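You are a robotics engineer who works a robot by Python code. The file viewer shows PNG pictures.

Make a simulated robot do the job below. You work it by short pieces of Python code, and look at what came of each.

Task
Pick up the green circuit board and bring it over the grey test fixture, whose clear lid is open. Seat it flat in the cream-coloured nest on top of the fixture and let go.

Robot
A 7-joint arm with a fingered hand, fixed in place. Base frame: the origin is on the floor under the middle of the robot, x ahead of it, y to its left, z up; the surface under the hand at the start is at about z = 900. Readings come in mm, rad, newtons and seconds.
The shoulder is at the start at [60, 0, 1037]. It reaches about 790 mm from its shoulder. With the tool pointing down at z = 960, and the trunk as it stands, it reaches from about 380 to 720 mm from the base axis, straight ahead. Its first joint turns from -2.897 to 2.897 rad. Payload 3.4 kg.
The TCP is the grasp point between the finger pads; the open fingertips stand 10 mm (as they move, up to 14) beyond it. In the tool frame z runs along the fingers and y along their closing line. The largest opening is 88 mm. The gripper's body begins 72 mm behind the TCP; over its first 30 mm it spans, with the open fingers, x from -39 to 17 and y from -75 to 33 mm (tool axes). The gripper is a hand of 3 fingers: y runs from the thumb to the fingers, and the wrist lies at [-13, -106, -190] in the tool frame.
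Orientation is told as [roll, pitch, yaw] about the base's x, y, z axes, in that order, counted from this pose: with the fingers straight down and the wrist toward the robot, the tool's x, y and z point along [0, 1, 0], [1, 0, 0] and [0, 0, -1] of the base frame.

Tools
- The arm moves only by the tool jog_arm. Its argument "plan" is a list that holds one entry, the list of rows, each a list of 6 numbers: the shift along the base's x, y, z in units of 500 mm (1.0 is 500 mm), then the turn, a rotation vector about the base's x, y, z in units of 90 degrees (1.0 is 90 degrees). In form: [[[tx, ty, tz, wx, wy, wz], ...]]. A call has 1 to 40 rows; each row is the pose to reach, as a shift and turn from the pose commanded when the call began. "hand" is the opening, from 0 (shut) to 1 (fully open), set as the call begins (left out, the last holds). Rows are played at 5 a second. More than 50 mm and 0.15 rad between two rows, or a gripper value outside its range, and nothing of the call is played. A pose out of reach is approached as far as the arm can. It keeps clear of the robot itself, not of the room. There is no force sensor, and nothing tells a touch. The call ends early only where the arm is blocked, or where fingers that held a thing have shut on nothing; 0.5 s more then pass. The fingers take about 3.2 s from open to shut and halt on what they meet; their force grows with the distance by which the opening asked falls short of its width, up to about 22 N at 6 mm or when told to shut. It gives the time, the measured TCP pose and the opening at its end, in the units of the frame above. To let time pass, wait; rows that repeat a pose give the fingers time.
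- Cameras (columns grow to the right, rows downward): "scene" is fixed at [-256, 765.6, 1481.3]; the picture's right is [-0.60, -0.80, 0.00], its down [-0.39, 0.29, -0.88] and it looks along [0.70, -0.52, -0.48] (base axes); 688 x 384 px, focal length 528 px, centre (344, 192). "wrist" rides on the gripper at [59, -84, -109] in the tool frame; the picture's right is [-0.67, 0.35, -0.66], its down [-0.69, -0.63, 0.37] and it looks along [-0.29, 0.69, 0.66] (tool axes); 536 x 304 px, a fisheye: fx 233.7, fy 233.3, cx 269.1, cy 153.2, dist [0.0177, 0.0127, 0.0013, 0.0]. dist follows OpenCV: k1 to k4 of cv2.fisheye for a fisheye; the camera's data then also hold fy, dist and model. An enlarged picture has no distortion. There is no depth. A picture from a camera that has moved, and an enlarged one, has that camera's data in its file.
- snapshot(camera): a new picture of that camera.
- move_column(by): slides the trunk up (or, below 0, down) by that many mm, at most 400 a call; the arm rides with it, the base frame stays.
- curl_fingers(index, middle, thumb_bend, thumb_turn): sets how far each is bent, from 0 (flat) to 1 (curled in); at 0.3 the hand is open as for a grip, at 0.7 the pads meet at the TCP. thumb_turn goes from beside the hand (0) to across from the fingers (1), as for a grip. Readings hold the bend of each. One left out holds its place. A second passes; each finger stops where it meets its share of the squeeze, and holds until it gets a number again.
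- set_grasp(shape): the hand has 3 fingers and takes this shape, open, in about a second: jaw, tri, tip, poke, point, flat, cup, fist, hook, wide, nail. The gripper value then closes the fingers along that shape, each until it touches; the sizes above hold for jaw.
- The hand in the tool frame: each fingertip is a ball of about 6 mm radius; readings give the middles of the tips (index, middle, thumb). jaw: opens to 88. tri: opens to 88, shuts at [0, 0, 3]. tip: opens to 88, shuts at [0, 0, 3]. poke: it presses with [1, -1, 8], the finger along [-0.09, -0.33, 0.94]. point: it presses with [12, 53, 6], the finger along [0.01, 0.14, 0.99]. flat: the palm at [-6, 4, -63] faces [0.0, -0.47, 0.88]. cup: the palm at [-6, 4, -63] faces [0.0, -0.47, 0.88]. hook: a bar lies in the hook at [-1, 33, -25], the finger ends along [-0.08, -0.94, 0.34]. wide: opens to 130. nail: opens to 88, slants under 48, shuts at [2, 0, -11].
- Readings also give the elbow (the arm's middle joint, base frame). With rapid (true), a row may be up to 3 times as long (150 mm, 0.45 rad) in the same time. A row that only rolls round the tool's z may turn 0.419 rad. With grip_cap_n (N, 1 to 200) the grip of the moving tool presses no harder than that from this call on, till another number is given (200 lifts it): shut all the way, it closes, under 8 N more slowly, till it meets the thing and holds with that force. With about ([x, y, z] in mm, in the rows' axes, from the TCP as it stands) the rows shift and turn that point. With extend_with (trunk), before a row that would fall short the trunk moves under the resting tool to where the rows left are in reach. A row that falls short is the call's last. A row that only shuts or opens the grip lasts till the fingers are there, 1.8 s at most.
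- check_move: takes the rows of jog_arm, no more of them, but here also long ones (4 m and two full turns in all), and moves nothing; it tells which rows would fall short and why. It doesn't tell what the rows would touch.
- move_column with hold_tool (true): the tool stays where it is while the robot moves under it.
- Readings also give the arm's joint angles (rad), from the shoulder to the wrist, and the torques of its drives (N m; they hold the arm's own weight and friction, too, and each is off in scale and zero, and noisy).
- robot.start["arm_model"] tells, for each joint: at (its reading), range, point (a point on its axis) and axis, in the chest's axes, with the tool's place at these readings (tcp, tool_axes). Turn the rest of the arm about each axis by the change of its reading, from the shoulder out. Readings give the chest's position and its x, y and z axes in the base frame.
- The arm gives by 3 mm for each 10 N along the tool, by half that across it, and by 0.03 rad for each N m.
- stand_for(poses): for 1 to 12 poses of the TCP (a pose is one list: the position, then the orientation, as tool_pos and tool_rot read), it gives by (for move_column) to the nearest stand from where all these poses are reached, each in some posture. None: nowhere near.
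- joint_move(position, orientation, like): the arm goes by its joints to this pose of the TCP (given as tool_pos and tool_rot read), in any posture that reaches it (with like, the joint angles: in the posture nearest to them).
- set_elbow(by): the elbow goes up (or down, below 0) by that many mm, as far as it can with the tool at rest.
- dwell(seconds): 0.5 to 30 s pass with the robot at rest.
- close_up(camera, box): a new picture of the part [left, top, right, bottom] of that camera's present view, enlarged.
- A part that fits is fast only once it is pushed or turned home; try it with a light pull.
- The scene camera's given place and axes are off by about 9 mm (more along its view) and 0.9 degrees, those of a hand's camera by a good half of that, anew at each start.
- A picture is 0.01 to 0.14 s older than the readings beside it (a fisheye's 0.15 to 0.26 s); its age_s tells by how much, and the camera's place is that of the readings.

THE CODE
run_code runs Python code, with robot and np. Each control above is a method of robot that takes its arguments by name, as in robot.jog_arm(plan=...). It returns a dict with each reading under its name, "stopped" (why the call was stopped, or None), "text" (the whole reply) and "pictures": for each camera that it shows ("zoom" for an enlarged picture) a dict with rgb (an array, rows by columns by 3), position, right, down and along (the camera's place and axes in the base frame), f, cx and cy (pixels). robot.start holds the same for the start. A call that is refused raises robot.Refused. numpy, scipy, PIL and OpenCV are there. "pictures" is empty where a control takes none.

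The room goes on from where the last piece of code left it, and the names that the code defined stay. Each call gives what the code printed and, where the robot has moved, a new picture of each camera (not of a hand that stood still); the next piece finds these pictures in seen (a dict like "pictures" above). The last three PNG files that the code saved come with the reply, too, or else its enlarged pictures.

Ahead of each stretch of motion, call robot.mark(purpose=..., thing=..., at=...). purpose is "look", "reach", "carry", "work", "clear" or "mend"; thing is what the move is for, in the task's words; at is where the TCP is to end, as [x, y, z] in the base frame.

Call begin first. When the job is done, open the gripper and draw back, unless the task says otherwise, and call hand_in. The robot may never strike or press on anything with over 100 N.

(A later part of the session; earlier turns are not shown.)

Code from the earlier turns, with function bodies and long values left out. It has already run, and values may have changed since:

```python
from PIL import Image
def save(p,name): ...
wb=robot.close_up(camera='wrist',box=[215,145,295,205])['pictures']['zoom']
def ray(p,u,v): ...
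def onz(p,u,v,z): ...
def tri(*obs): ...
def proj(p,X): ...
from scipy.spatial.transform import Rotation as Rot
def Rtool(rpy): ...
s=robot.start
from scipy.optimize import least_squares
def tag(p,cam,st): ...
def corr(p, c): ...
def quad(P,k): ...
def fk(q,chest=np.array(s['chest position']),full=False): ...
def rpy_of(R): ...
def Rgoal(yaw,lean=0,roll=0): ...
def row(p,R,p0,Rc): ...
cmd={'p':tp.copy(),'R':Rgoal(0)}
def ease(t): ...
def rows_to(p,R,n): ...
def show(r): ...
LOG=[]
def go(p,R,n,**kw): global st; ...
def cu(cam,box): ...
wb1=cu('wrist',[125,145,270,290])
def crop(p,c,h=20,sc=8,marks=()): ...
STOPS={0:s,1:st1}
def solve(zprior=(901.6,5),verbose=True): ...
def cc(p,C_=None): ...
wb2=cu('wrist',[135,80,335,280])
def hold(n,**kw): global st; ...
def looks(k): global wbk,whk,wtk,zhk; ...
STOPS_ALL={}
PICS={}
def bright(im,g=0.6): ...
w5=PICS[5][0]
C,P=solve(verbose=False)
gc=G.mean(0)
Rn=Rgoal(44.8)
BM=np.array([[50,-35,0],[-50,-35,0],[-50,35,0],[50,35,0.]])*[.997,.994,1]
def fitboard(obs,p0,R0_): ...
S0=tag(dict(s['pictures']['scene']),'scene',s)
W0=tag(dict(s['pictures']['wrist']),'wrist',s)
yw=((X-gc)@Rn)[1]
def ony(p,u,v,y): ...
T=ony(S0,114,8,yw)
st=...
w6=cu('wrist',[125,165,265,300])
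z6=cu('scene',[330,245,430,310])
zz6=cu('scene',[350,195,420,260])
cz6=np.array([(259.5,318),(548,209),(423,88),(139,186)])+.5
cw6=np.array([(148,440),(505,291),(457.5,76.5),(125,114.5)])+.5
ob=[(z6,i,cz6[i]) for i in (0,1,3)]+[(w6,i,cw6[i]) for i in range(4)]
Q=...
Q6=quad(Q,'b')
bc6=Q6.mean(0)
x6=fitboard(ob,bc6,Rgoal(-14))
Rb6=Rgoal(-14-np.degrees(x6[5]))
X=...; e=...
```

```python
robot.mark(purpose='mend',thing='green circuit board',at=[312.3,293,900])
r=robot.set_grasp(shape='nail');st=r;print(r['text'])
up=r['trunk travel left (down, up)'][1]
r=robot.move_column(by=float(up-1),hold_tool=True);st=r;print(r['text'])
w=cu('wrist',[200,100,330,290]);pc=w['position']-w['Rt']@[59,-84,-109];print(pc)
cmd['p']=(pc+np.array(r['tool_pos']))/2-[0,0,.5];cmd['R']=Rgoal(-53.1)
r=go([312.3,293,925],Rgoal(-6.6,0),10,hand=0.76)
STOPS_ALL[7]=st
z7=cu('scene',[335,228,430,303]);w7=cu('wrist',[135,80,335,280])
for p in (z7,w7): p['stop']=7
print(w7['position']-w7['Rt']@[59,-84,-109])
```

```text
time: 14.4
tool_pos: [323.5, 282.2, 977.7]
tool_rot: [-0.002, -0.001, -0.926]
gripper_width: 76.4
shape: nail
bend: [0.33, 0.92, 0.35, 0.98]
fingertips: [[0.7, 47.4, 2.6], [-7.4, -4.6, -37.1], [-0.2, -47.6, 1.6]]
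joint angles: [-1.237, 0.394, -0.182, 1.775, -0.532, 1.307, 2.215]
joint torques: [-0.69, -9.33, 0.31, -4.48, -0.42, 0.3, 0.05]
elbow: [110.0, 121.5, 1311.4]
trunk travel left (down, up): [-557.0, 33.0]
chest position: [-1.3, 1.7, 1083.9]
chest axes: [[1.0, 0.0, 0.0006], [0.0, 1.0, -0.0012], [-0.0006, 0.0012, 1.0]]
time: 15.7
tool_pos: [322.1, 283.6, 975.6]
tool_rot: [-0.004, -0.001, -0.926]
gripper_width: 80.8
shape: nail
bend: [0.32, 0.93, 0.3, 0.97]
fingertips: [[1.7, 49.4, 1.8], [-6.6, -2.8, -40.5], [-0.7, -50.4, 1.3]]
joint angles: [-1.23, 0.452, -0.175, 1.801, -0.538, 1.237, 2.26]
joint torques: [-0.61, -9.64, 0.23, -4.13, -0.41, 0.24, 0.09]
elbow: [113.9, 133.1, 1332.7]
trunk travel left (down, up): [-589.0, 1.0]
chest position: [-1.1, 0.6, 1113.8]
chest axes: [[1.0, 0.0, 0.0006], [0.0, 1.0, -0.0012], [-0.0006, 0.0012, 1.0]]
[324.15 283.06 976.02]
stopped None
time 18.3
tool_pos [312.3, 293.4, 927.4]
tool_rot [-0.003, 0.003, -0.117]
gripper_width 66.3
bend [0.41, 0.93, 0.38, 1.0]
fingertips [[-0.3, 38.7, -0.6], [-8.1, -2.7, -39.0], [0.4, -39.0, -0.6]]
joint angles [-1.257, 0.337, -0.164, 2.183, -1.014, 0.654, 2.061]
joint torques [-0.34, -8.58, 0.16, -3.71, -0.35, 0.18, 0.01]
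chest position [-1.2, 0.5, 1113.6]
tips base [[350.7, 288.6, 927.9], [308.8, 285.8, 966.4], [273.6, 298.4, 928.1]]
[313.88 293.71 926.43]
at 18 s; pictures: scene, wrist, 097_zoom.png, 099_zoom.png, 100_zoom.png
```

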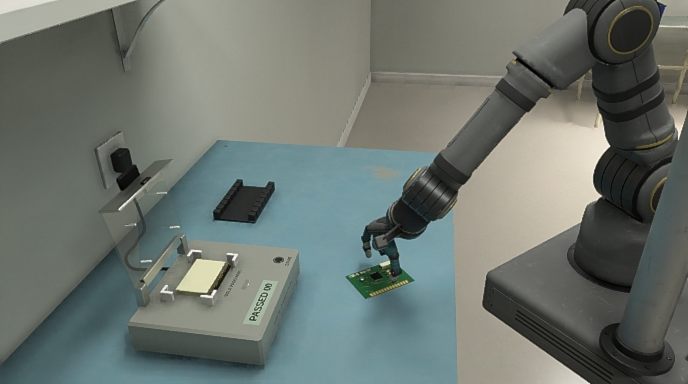

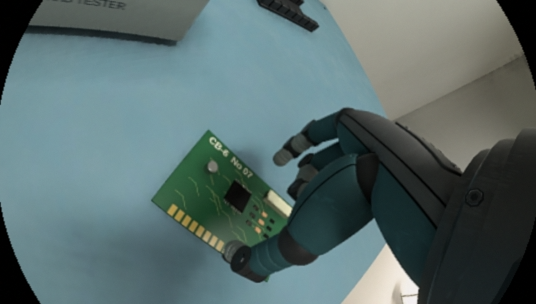

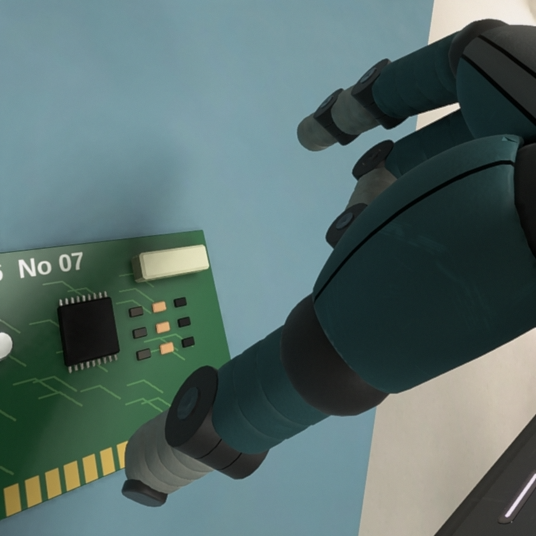

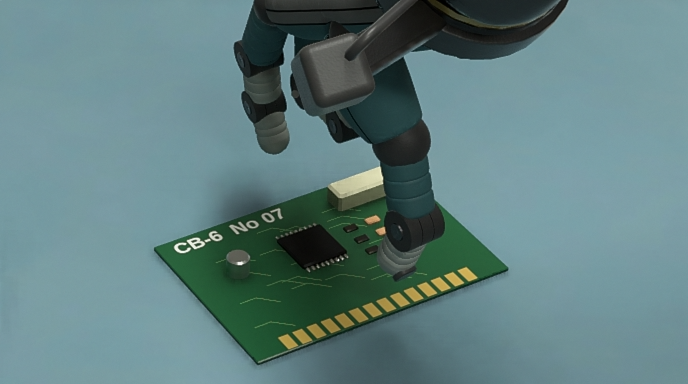

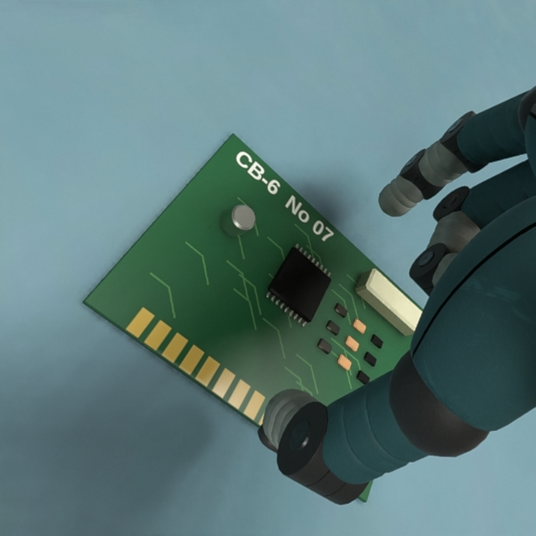

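```python
a7=cu('scene',[352,226,416,290]);b7=cu('wrist',[212,230,262,280]);c7=cu('wrist',[262,120,312,170])
for p in (a7,b7,c7): p['stop']=7
print(a7['f'],b7['f'],c7['f'])
Image.fromarray(bright(np.hstack([b7['rgb'],c7['rgb']]))).save('d.png')
Image.fromarray(bright(a7['rgb'][30:330,185:485])).resize((1200,1200),Image.BICUBIC).save('c.png')
cw7={0:(83.5,301),1:(366,501),3:(233,133.5)}
for i in cw7: print(proj(cc(w7),Q6[i]),cw7[i])
```

```text
3165.1 1975.8 1999.5
[ 86.6 294.5] (83.5, 301)
[365.59 507.49] (366, 501)
[240.28 132.84] (233, 133.5)
at 18 s; pictures: d.png, c.png
```

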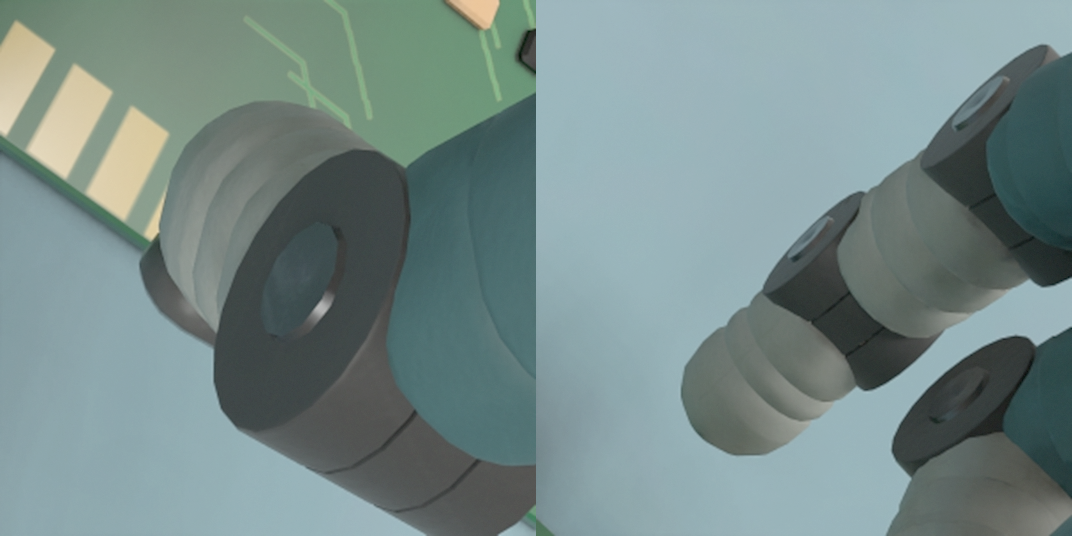

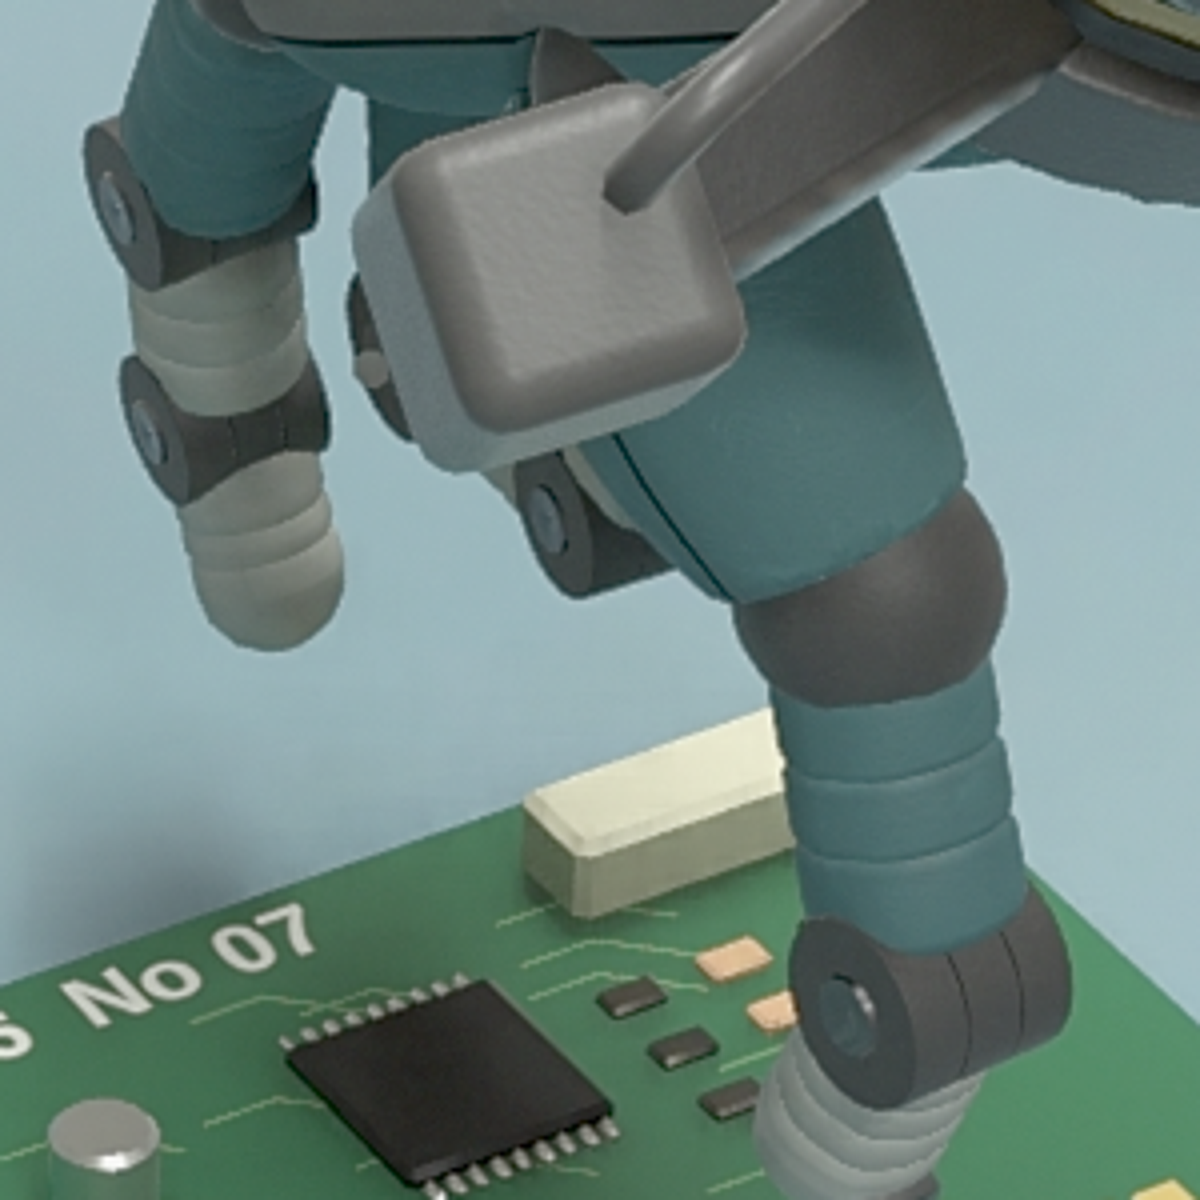

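```python
cz7=np.array([(259,361),(509,268),(0,0),(154,247)])+.5
for i in (0,1,3): print(proj(cc(z7),onz(cc(z6),*cz6[i],900.95)),cz7[i])
print('wrist7',[onz(cc(w7),cw7[i][0]+.5,cw7[i][1]+.5,900.95) for i in cw7]);print(Q6)
for p in (wb,wb1,wb2,w5,w6,w7): print(p['Rt'].T@p['right']*100,p['Rt'].T@p['along']*100)
Image.fromarray(bright(a7['rgb'][200:384,320:504])).resize((1104,1104),Image.BICUBIC).save('c.png')
Image.fromarray(np.vstack([np.hstack([crop(z7,q,16,8,[q]) for q in cz7[[0,1,3]]-.5]),np.hstack([crop(w7,q,16,8,[q]) for q in cw7.values()])])).save('d.png')
A=lambda u,v:(u/4+185,v/4+30)
pt7=(w7['position']-w7['Rt']@[59,-84,-109]+w7['tp'])/2
for nm,a_,p,b_ in (('idx tip',A(270,578),c7,(208,394)),('DIP',A(147,430),c7,(274,239)),('PIP',A(115,207),c7,(442,101)),('thumb IP',A(848,1016),b7,(298,279))):
    X,e=tri((cc(a7),*a_),(cc(p),*b_));print(nm,(X-pt7)@w7['Rt'],e)
```

```text
[258.4  362.97] [259.5 361.5]
[508.41 268.52] [509.5 268.5]
[153.98 248.6 ] [154.5 247.5]
wrist7 [array([281.87, 346.18, 900.95]), array([273.43, 247.68, 900.95]), array([350.54, 340.03, 900.95])]
[[283.52 346.66 900.95]
 [271.9  247.45 900.95]
 [341.28 240.   900.95]
 [352.74 338.43 900.95]]
[-67.06  34.83 -65.51] [-28.63  69.32  66.15]
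[-67.01  34.81 -65.55] [-28.5   69.48  66.03]
[-66.96  34.8  -65.61] [-28.45  69.59  65.95]
[-67.08  34.9  -65.45] [-28.47  69.37  66.16]
[-67.11  34.84 -65.44] [-28.4   69.45  66.1 ]
[-66.82  35.11 -65.59] [-28.46  69.39  66.15]
idx tip [ 0.07 36.31 -1.07] [0.21, 0.21]
DIP [  7.53  41.47 -13.69] [0.01, 0.01]
PIP [ 10.55  41.25 -34.35] [0.21, 0.21]
thumb IP [  4.36 -46.93 -16.93] [0.22, 0.22]
at 18 s; pictures: c.png, d.png
```

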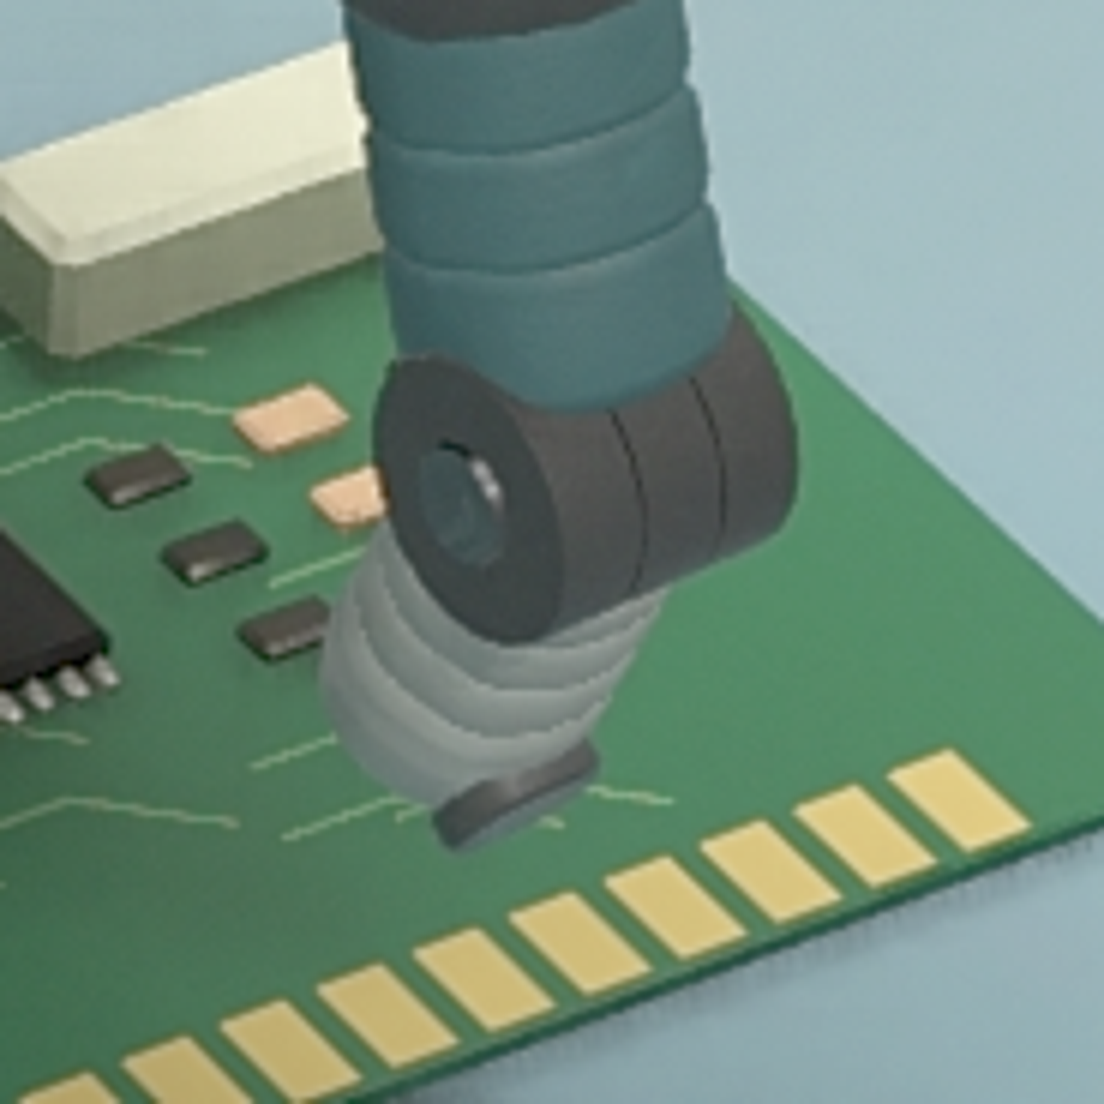

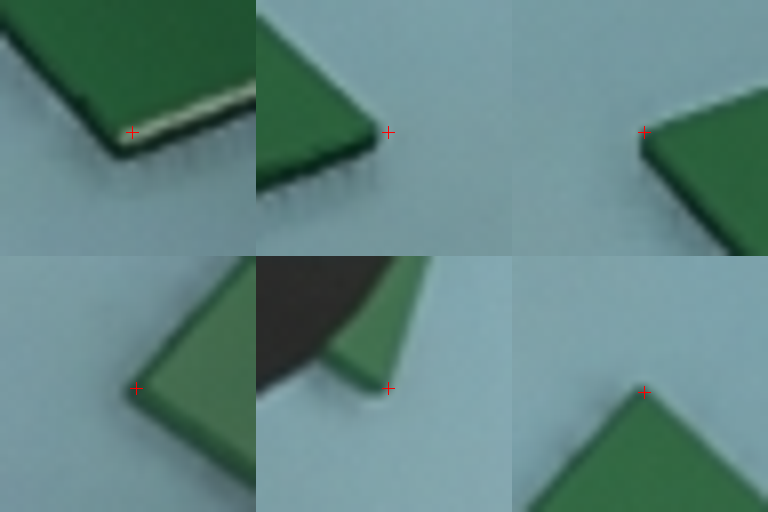

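```python
def cam_at(p,pt,Rt_):
    # wrist picture p's camera, if the tool truly stood at pt,Rt_
    q=dict(p);q['position']=pt+Rt_@CAMP
    q['right'],q['down'],q['along']=(Rt_@CAMR).T
    return q
q=corr({'position':np.array([59.3,-84.0,-108.9]),'right':np.array([-.6705,.3485,-.6552]),'down':np.cross([-.2849,.6944,.6609],[-.6705,.3485,-.6552]),'along':np.array([-.2849,.6944,.6609])},C['wrist'])
CAMP=q['position'];CAMR=np.array([q['right'],q['down'],q['along']]).T
print(np.mean([p['Rt'].T@(p['position']-p['tp']) for p in (wb,wb1,wb2,PICS[3][0],PICS[4][0],w5,w6,w,w7)],0),CAMP)
def fithand(wobs,pairs,p0,R0_,sp=1.5,sr=.012):
    def pose(x): return p0+x[:3],Rot.from_rotvec(x[3:6]).as_matrix()@R0_
    def f(x):
        pt,R=pose(x);r=[(proj(cam_at(p,pt,R),X)-uv)/1.2 for p,X,uv in wobs]
        for ps,a_,pw,b_ in pairs:
            o1,d1=ray(cc(ps),*a_);o2,d2=ray(cam_at(pw,pt,R),*b_);n=np.cross(d1,d2);r.append([(o1-o2)@n/np.linalg.norm(n)/.5])
        r.append(x/[sp,sp,sp,sr,sr,2*sr]);return np.concatenate(r)
    so=least_squares(f,np.zeros(6),x_scale='jac');print('hand offset',so.x[:3],np.degrees(so.x[3:]),'res',so.fun);return pose(so.x)
Rb6=Rgoal(-6.65);Q6m=bc6+BM@Rb6.T
wobs=[(w7,Q6m[i],np.array(cw7[i])+.5) for i in cw7]
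wobs.append((w7,tri((cc(z6),236,196),(cc(w6),225,209))[0],np.array([243,217.5])))
wobs.append((w7,tri((cc(z6),353,126),(cc(w6),391,124))[0],np.array([367,287])))
pairs=[(a7,A(270,578),c7,(208,394)),(a7,A(147,430),c7,(274,239)),(a7,A(115,207),c7,(442,101)),(a7,A(848,1016),b7,(298,279))]
ph,Rh=fithand(wobs,pairs,cmd['p'],cmd['R'])
pairs+=[(a7,(320+452/6,200+848/6),b7,(141,268)),(a7,(320+465/6,200+672/6),b7,(272,215))]
for ps,a_,pw,b_ in pairs:
    X,e=tri((cc(ps),*a_),(cam_at(pw,ph,Rh),*b_));print((X-ph)@Rh,(X-bc6)@Rb6,e)
for t in st['fingertips']: print((ph+Rh@t-bc6)@Rb6,proj(cc(a7),ph+Rh@t),proj(cam_at(c7,ph,Rh),ph+Rh@t),proj(cam_at(b7,ph,Rh),ph+Rh@t))
print(A(270,578),(320+465/6,200+672/6))
print(fk(np.array(st['joint angles']),np.array(st['chest position']))[0],np.degrees(rpy_of(fk(np.array(st['joint angles']))[1])))
```

```text
[  59.8   -82.72 -108.7 ] [  56.82  -81.97 -109.83]
hand offset [ 1.54 -0.03  2.29] [-0.05  0.58 -1.41] res [-0.31 -0.56 -0.17  1.27  0.5  -0.69  0.78 -0.05  1.42 -1.95 -0.18 -1.51
 -2.19 -1.41  1.03 -0.02  1.53 -0.07  0.85 -1.03]
[-4.72 45.75  7.59] [ -5.81  47.03 -18.31] [0.04, 0.04]
[ 3.77 49.78 -6.68] [  2.6   51.4  -32.52] [0.38, 0.38]
[  9.79  43.26 -32.46] [  8.83  45.29 -58.35] [0.55, 0.55]
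[  3.22 -46.91 -15.24] [  4.37 -45.19 -42.04] [0.35, 0.35]
[  0.85 -43.64   7.48] [  1.88 -42.19 -19.3 ] [0.21, 0.21]
[ -2.97 -38.37   2.27] [ -2.05 -36.96 -24.45] [0.25, 0.25]
[ -1.21  40.17 -26.56] [251.41 167.79] [213.73 379.52] [ 671.42 -634.56]
[ -7.95  -1.02 -65.38] [348.77 121.99] [523.05 683.63] [ 977.07 -334.05]
[  1.34 -37.49 -27.33] [387.86 308.81] [-205.92 1217.37] [256.75 193.36]
(252.5, 174.5) (397.5, 312.0)
[312.84 291.14 926.56] [-0.17  0.37 -6.62]
at 18 s; pictures: none, as the robot has not moved
```

```python
def looks(k,sbox=[335,238,430,308]):
    STOPS_ALL[k]=st
    ps=[cu('wrist',[135,80,335,280]),cu('scene',sbox),cu('wrist',[208,222,268,282]),cu('wrist',[252,124,312,184])]
    for p in ps: p['stop']=k
    PICS[k]=ps
    print('cmd',cmd['p'],'tcp by cam',ps[0]['position']-ps[0]['Rt']@[59,-84,-109])
    Image.fromarray(bright(np.hstack([ps[0]['rgb'],ps[2]['rgb'],ps[3]['rgb']]),.7)).save(f'd{k}.png')
    Image.fromarray(bright(ps[1]['rgb'],.8)).resize((1376,768),Image.BICUBIC).save(f'z{k}.png')
r=go([311.0,293.2,903.0],Rgoal(-5.8,0.3),5)
looks(8)
```

```text
stopped None
time 19.6
tool_pos [311.0, 293.1, 906.5]
tool_rot [-0.001, -0.006, -0.098]
gripper_width 66.4
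bend [0.41, 0.93, 0.38, 1.0]
fingertips [[-0.3, 38.7, -0.6], [-8.1, -2.7, -39.0], [-1.0, -39.7, -0.9]]
joint angles [-1.279, 0.4, -0.18, 2.189, -1.094, 0.611, 2.161]
joint torques [-0.2, -6.0, 0.89, -1.64, 0.02, 0.08, -0.08]
chest position [-1.5, 0.3, 1113.8]
tips base [[349.5, 289.0, 907.3], [307.3, 285.4, 945.5], [271.4, 296.0, 907.2]]
cmd [311.  293.2 903. ] tcp by cam [311.76 295.39 906.77]
at 20 s; pictures: scene, wrist, d8.png, z8.png
```

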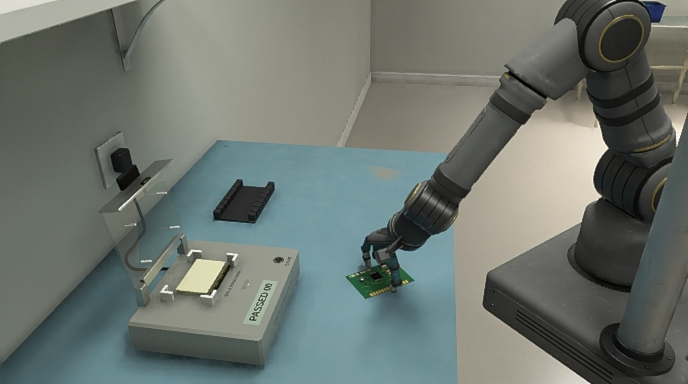

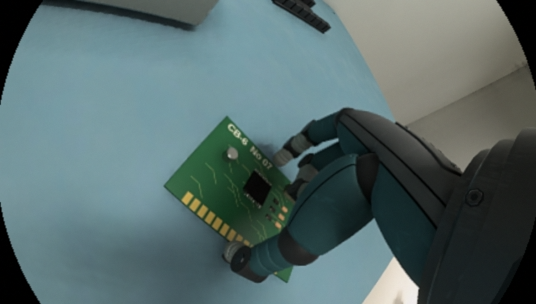

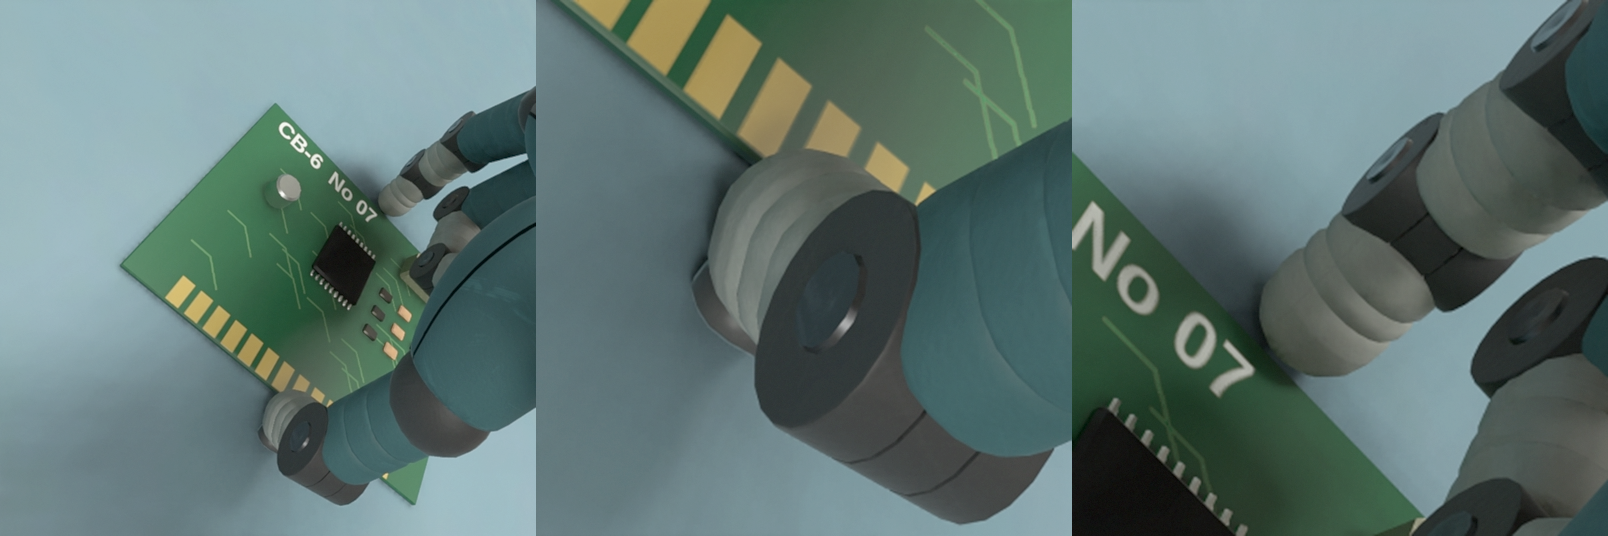

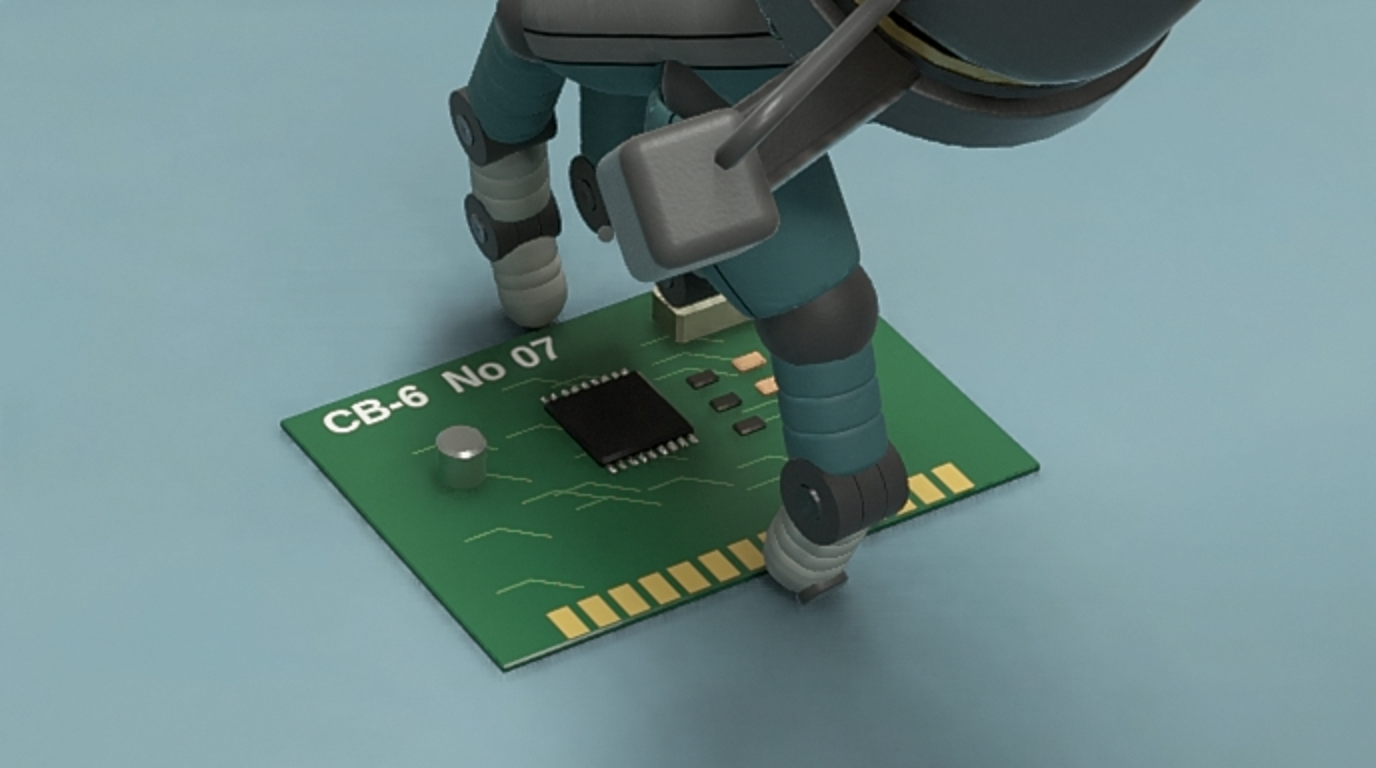

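```python
w8,z8,t8,i8=PICS[8]
cw8={0:(121.5,264),1:(416,503),3:(275.5,103)}
wobs=[(w8,Q6m[i],np.array(cw8[i])+.5) for i in cw8]
capX=tri((cc(z6),236,196),(cc(w6),225,209))[0]
wobs.append((w8,capX,np.array([289,187.5])))
ph,Rh=fithand(wobs,[],cmd['p']+[0,0,3.5],cmd['R'])
for t in st['fingertips']: print((ph+Rh@t-bc6)@Rb6,proj(cc(z8),ph+Rh@t)*2)
for nm,uv,z in (('idx',(533,294),907.5),('thumb',(806,552),907.8),('nail a',(805,601),899.6),('nail b',(845,583),899.6),('corner0',(503,668),900.95),('c1',(1040,465),900.95),('c3',(280,421),900.95)):
    print(nm,(onz(cc(z8),uv[0]/2,uv[1]/2,z)-bc6)@Rb6)
for nm,p,uv,z in (('idx',i8,(241,324),907.5),('thumb',t8,(266,243),907.8),('nail',t8,(157,288),899.6)):
    print(nm,(onz(cam_at(p,ph,Rh),*uv,z)-bc6)@Rb6)
```

```text
hand offset [0.5  0.73 0.32] [ 0.15  0.03 -0.19] res [ 0.2  -0.11 -0.01  0.12 -0.18 -0.32 -0.11  0.16  0.34  0.49  0.21  0.23
  0.05 -0.14]
[ 0.84 37.75 -6.64] [530.64 285.69]
[ -7.54  -3.72 -44.83] [716.78 209.56]
[ -0.77 -40.63  -6.59] [802.93 547.51]
idx [ 1.6  35.76 -6.55]
thumb [ -0.41 -41.98  -6.85]
nail a [  0.42 -43.46   1.35]
nail b [ -7.36 -42.91   1.35]
corner0 [ 49.89 -35.35   0.  ]
c1 [-49.6 -35.3   0. ]
c3 [49.99 34.29  0.  ]
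idx [ 1.12 34.37 -6.55]
thumb [ -0.58 -40.65  -6.85]
nail [  1.45 -44.68   1.35]
at 20 s; pictures: none, as the robot has not moved
```

```python
r=go([312.3,292.6,900.0],Rgoal(-5.8,0.3),3,hand=0,grip_cap_n=8)
looks(9)
```

```text
stopped None
time 25.7
tool_pos [312.2, 292.8, 900.9]
tool_rot [-0.005, -0.008, -0.1]
gripper_width 0.2
bend [0.76, 0.95, 0.54, 1.0]
fingertips [[4.3, 2.8, -9.1], [-7.7, -3.0, -42.0], [3.0, -6.3, -11.5]]
joint angles [-1.285, 0.414, -0.187, 2.192, -1.115, 0.6, 2.185]
joint torques [-1.1, -8.46, 0.19, -3.31, -0.35, 0.23, 0.11]
chest position [-1.2, 0.6, 1113.6]
tips base [[315.3, 296.9, 910.0], [308.1, 285.7, 942.9], [306.1, 296.5, 912.3]]
cmd [312.3 292.6 900. ] tcp by cam [313.2  292.98 901.47]
at 26 s; pictures: scene, wrist, d9.png, z9.png
```

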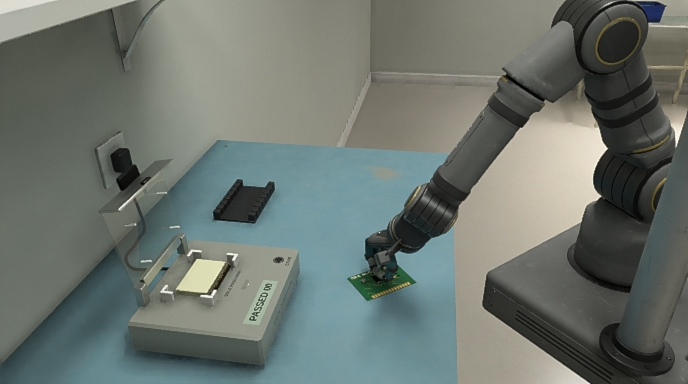

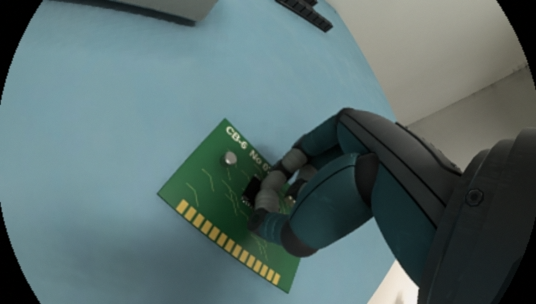

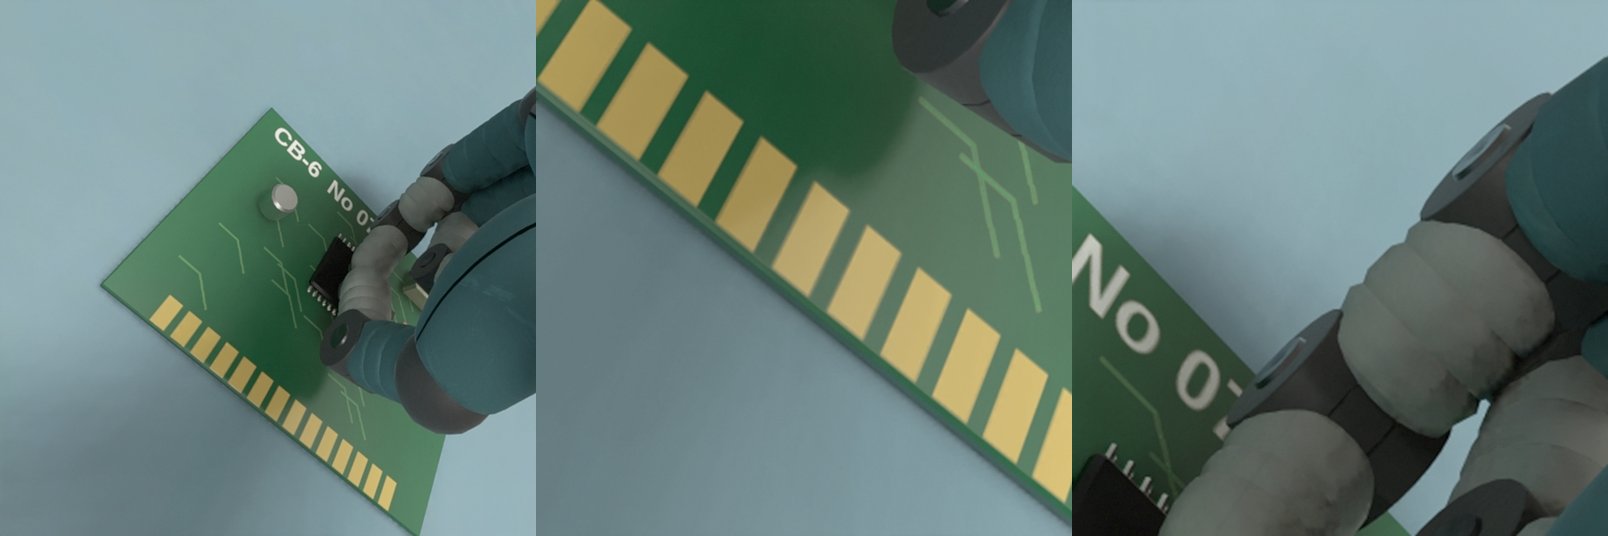

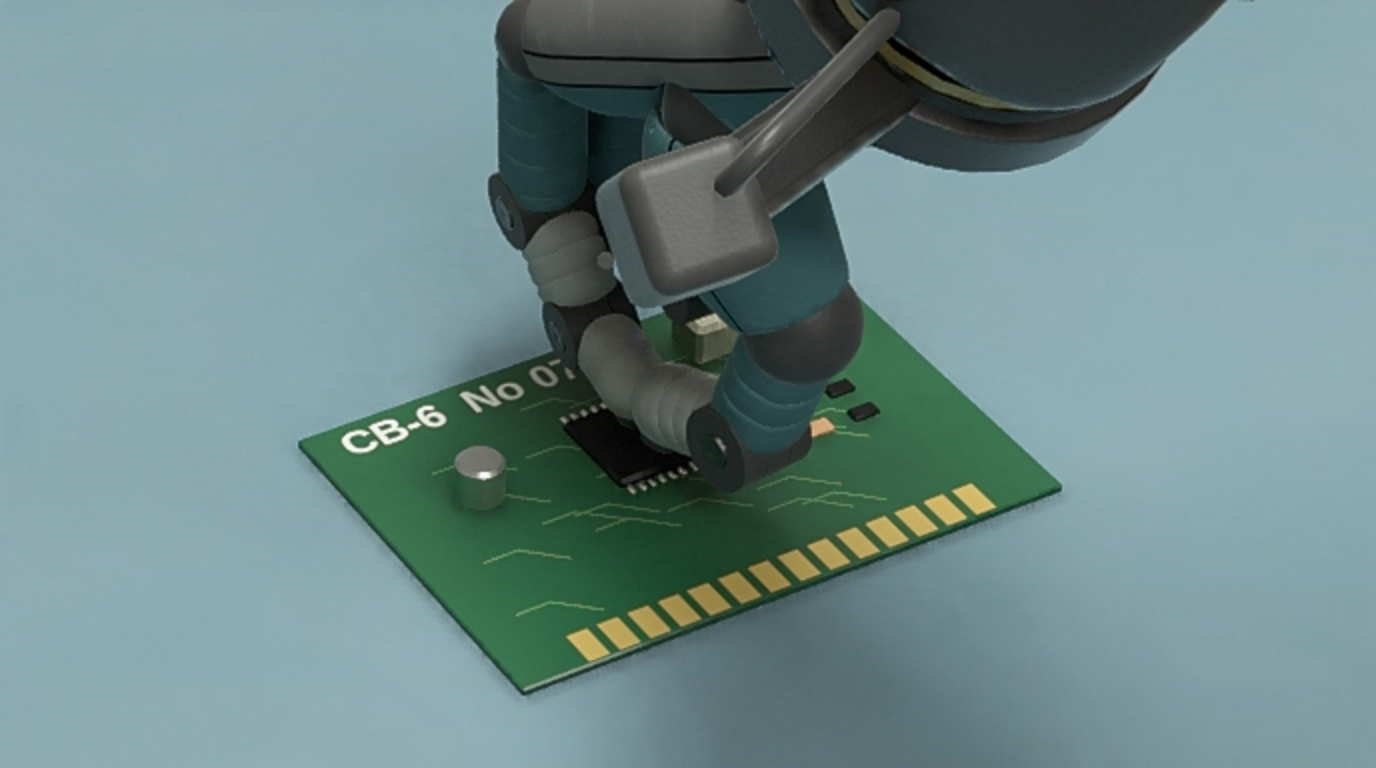

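```python
w9,z9,t9,i9=PICS[9]
d_=np.mean([onz(cc(z9),a[0]/2,a[1]/2,900.95)-onz(cc(z8),b[0]/2,b[1]/2,900.95) for a,b in (((524,690),(503,668)),((1061,486),(1040,465)),((298,442),(280,421)))],0)
print(d_,d_@Rb6)
bc9=bc6+d_+Rb6@[0,-.3,0];Q9=bc9+BM@Rb6.T;print(bc9)
robot.mark(purpose='mend',thing='green circuit board',at=[float(bc9[0]),float(bc9[1]),902])
tg=bc9+Rb6@[-.5,0,0]+[-.5,-.3,0]
r=go([tg[0],tg[1],910.5],Rgoal(-6.2,0.5),8,hand=0.72)
looks(10)
```

```text
[-5.97  0.76  0.  ] [ 0.06 -6.02  0.  ]
[306.1  293.93 900.95]
stopped None
time 28.1
tool_pos [305.7, 292.9, 911.8]
tool_rot [-0.004, -0.007, -0.108]
gripper_width 62.6
bend [0.44, 0.93, 0.38, 1.0]
fingertips [[0.0, 36.1, -1.8], [-6.8, -2.7, -40.4], [-0.1, -37.6, -3.1]]
joint angles [-1.292, 0.377, -0.171, 2.201, -1.08, 0.637, 2.164]
joint torques [-0.72, -8.58, 0.43, -3.43, -0.27, 0.32, 0.02]
chest position [-1.2, 0.6, 1113.6]
tips base [[341.6, 289.0, 913.9], [302.0, 286.6, 952.2], [268.3, 296.9, 914.6]]
cmd [305.54 293.13 910.5 ] tcp by cam [305.86 293.37 910.03]
at 28 s; pictures: scene, wrist, d10.png, z10.png
```

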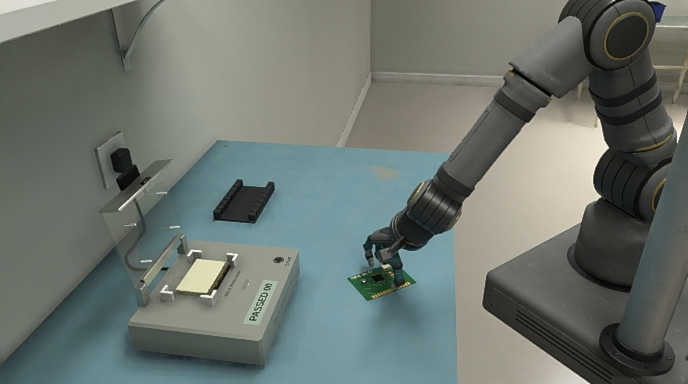

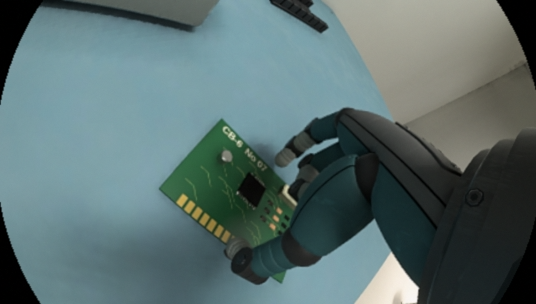

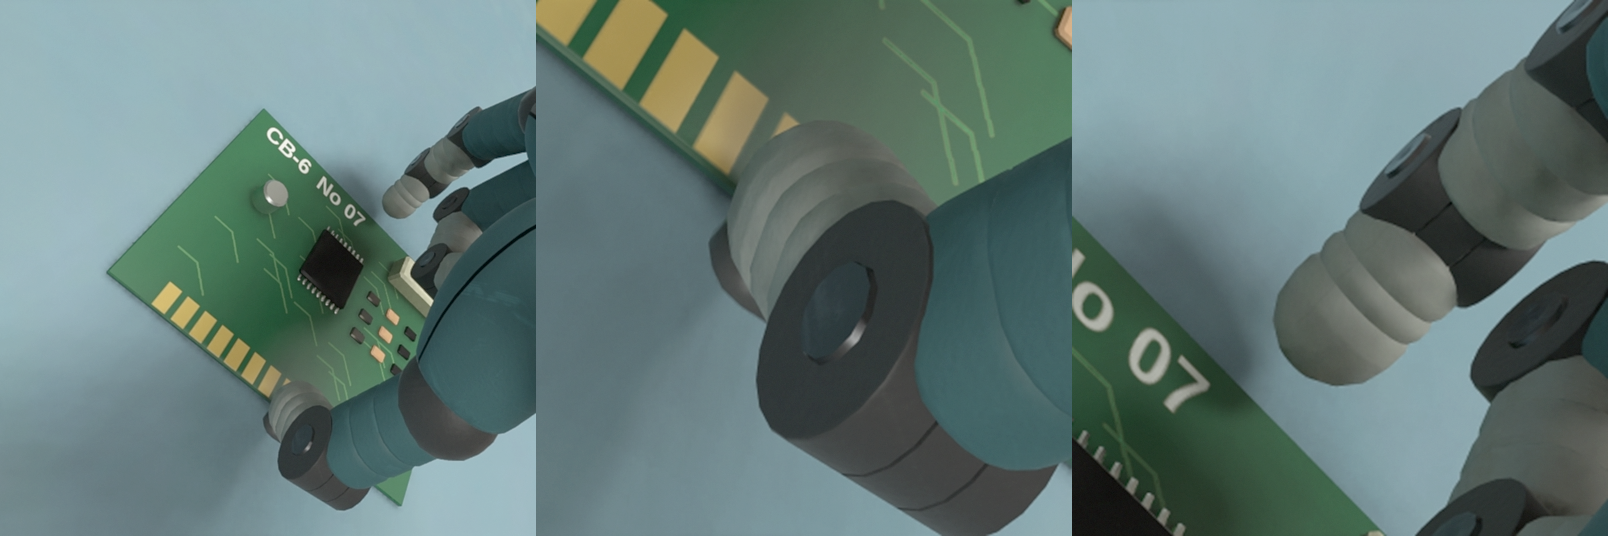

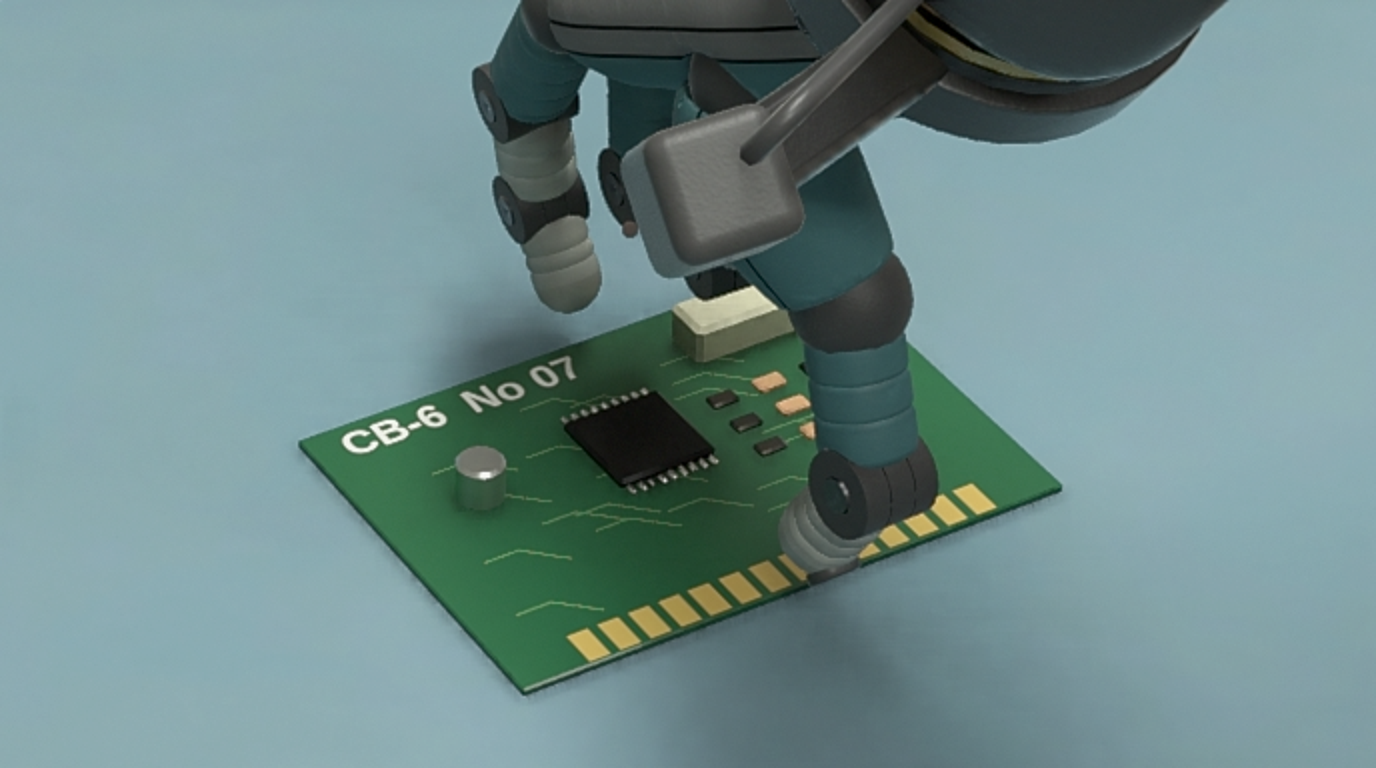

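```python
w10,z10,t10,i10=PICS[10]
cw10={0:(108,270.5),1:(401.5,504),3:(263,109)}
wobs=[(w10,Q9[i],np.array(cw10[i])+.5) for i in cw10]
wobs.append((w10,capX+bc9-bc6,np.array([275.5,193])))
ph,Rh=fithand(wobs,[],cmd['p']+[0,0,.7],cmd['R'])
for t in st['fingertips']: print((ph+Rh@t-bc9)@Rb6,proj(cc(z10),ph+Rh@t)*2)
for dz in (0,):
  for nm,uv,z in (('idx',(568,279),914),('thumb',(820,536),915),('nail a',(811,586),906.6)):
    print(nm,(onz(cc(z10),uv[0]/2,uv[1]/2,z+dz)-bc9)@Rb6)
  for nm,p,uv,z in (('idx',i10,(266,322),914),('thumb',t10,(290,216),915),('nail',t10,(174,260),906.6)):
    print(nm,(onz(cam_at(p,ph,Rh),*uv,z+dz)-bc9)@Rb6)
def intool(p,u,v,x):
    o,d=ray(cam_at(p,np.zeros(3),np.eye(3)),u,v);return o+d*(x-o[0])/d[0]
for nm,p,ip,ball in (('3',PICS[3][2],(300,182),(238,268)),('4',PICS[4][2],(332,112),(305,130)),('5',PICS[5][2],(338,112),(311,130)),('8',t8,(298,300),(268,245)),('10',t10,(300,313),(290,217))):
    a=intool(p,*ip,4.5);b=intool(p,*ball,-1.5);print('thumb',nm,a,b,np.degrees(np.arctan2(*(b-a)[1:])),np.linalg.norm((b-a)[1:]))
for nm,p,ip,ball,x in (('4',PICS[4][3],(240,203),(175,362),4.5),('8',i8,(318,162),(248,318),0),('10',i10,(338,157),(264,323),0)):
    a=intool(p,*ip,x+7.3);b=intool(p,*ball,x);print('idx',nm,a,b,np.degrees(np.arctan2(*(b-a)[1:])),np.linalg.norm((b-a)[1:]))
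```

```text
hand offset [0.53 0.43 0.11] [ 0.08 -0.03 -0.01] res [ 0.05 -0.14  0.03 -0.03 -0.06 -0.25 -0.05  0.32  0.35  0.29  0.08  0.12
 -0.04 -0.01]
[ -0.09  36.1  -12.49] [560.96 280.42]
[ -7.25  -3.   -50.73] [735.46 197.55]
[ -0.76 -37.61 -13.12] [815.92 525.89]
idx [ -0.9   35.26 -13.05]
thumb [  0.7  -40.83 -14.05]
nail a [  2.51 -41.62  -5.65]
idx [ -1.18  35.75 -13.05]
thumb [ -0.73 -38.38 -14.05]
nail [  1.67 -42.42  -5.65]
thumb 3 [  4.5  -41.99 -10.73] [ -1.5  -43.44   3.3 ] -5.913650276022733 14.107095197628775
thumb 4 [  4.5  -37.15 -10.51] [ -1.5  -33.14   3.42] 16.033550382144455 14.493728454868615
thumb 5 [  4.5  -37.23 -11.24] [ -1.5  -33.24   2.58] 16.127805915471004 14.39324616366772
thumb 8 [  4.5  -47.74 -17.99] [ -1.5  -39.39  -0.26] 25.20817923462922 19.601093417512153
thumb 10 [  4.5  -48.57 -18.85] [ -1.5  -37.34  -1.43] 32.81441630745593 20.726939264393334
idx 4 [11.8  35.26 -9.64] [ 4.5  29.8   2.89] -23.546945766647415 13.661377028475025
idx 8 [  7.3   40.72 -14.18] [-0.   35.79 -1.16] -20.752418347287996 13.923768061818375
idx 10 [  7.3   39.55 -16.92] [ 0.   33.55 -4.13] -25.141504540969404 14.125716692165678
at 28 s; pictures: none, as the robot has not moved
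```

```python
p1=cmd['p']+Rb6@[0,2.0,0]
def path(ps,Rs=None,**kw):
    global st
    Rs=Rs or [cmd['R']]*len(ps)
    r=robot.jog_arm(plan=[[list(map(float,row(p,R,cmd['p'],cmd['R']))) for p,R in zip(ps,Rs)]],**kw)
    cmd['p']=np.array(ps[-1],float);cmd['R']=Rs[-1];st=r;LOG.append((cmd['p'].copy(),Rs[-1],r));show(r);return r
r=path([[p1[0],p1[1],z] for z in (909,906,903,901)])
looks(11)
```

```text
stopped None
time 29.3
tool_pos [307.9, 293.6, 905.0]
tool_rot [-0.002, -0.005, -0.107]
gripper_width 62.5
bend [0.44, 0.93, 0.38, 1.0]
fingertips [[0.0, 36.1, -1.8], [-6.8, -2.7, -40.4], [-0.1, -37.6, -3.1]]
joint angles [-1.286, 0.401, -0.178, 2.196, -1.094, 0.616, 2.178]
joint torques [-0.03, -5.1, 0.53, -1.78, -0.04, 0.17, -0.05]
chest position [-1.4, 0.9, 1113.8]
tips base [[343.8, 289.7, 907.0], [304.3, 287.2, 945.4], [270.5, 297.5, 907.9]]
cmd [307.52 292.9  901.  ] tcp by cam [309.44 292.89 904.64]
at 29 s; pictures: scene, wrist, d11.png, z11.png
```

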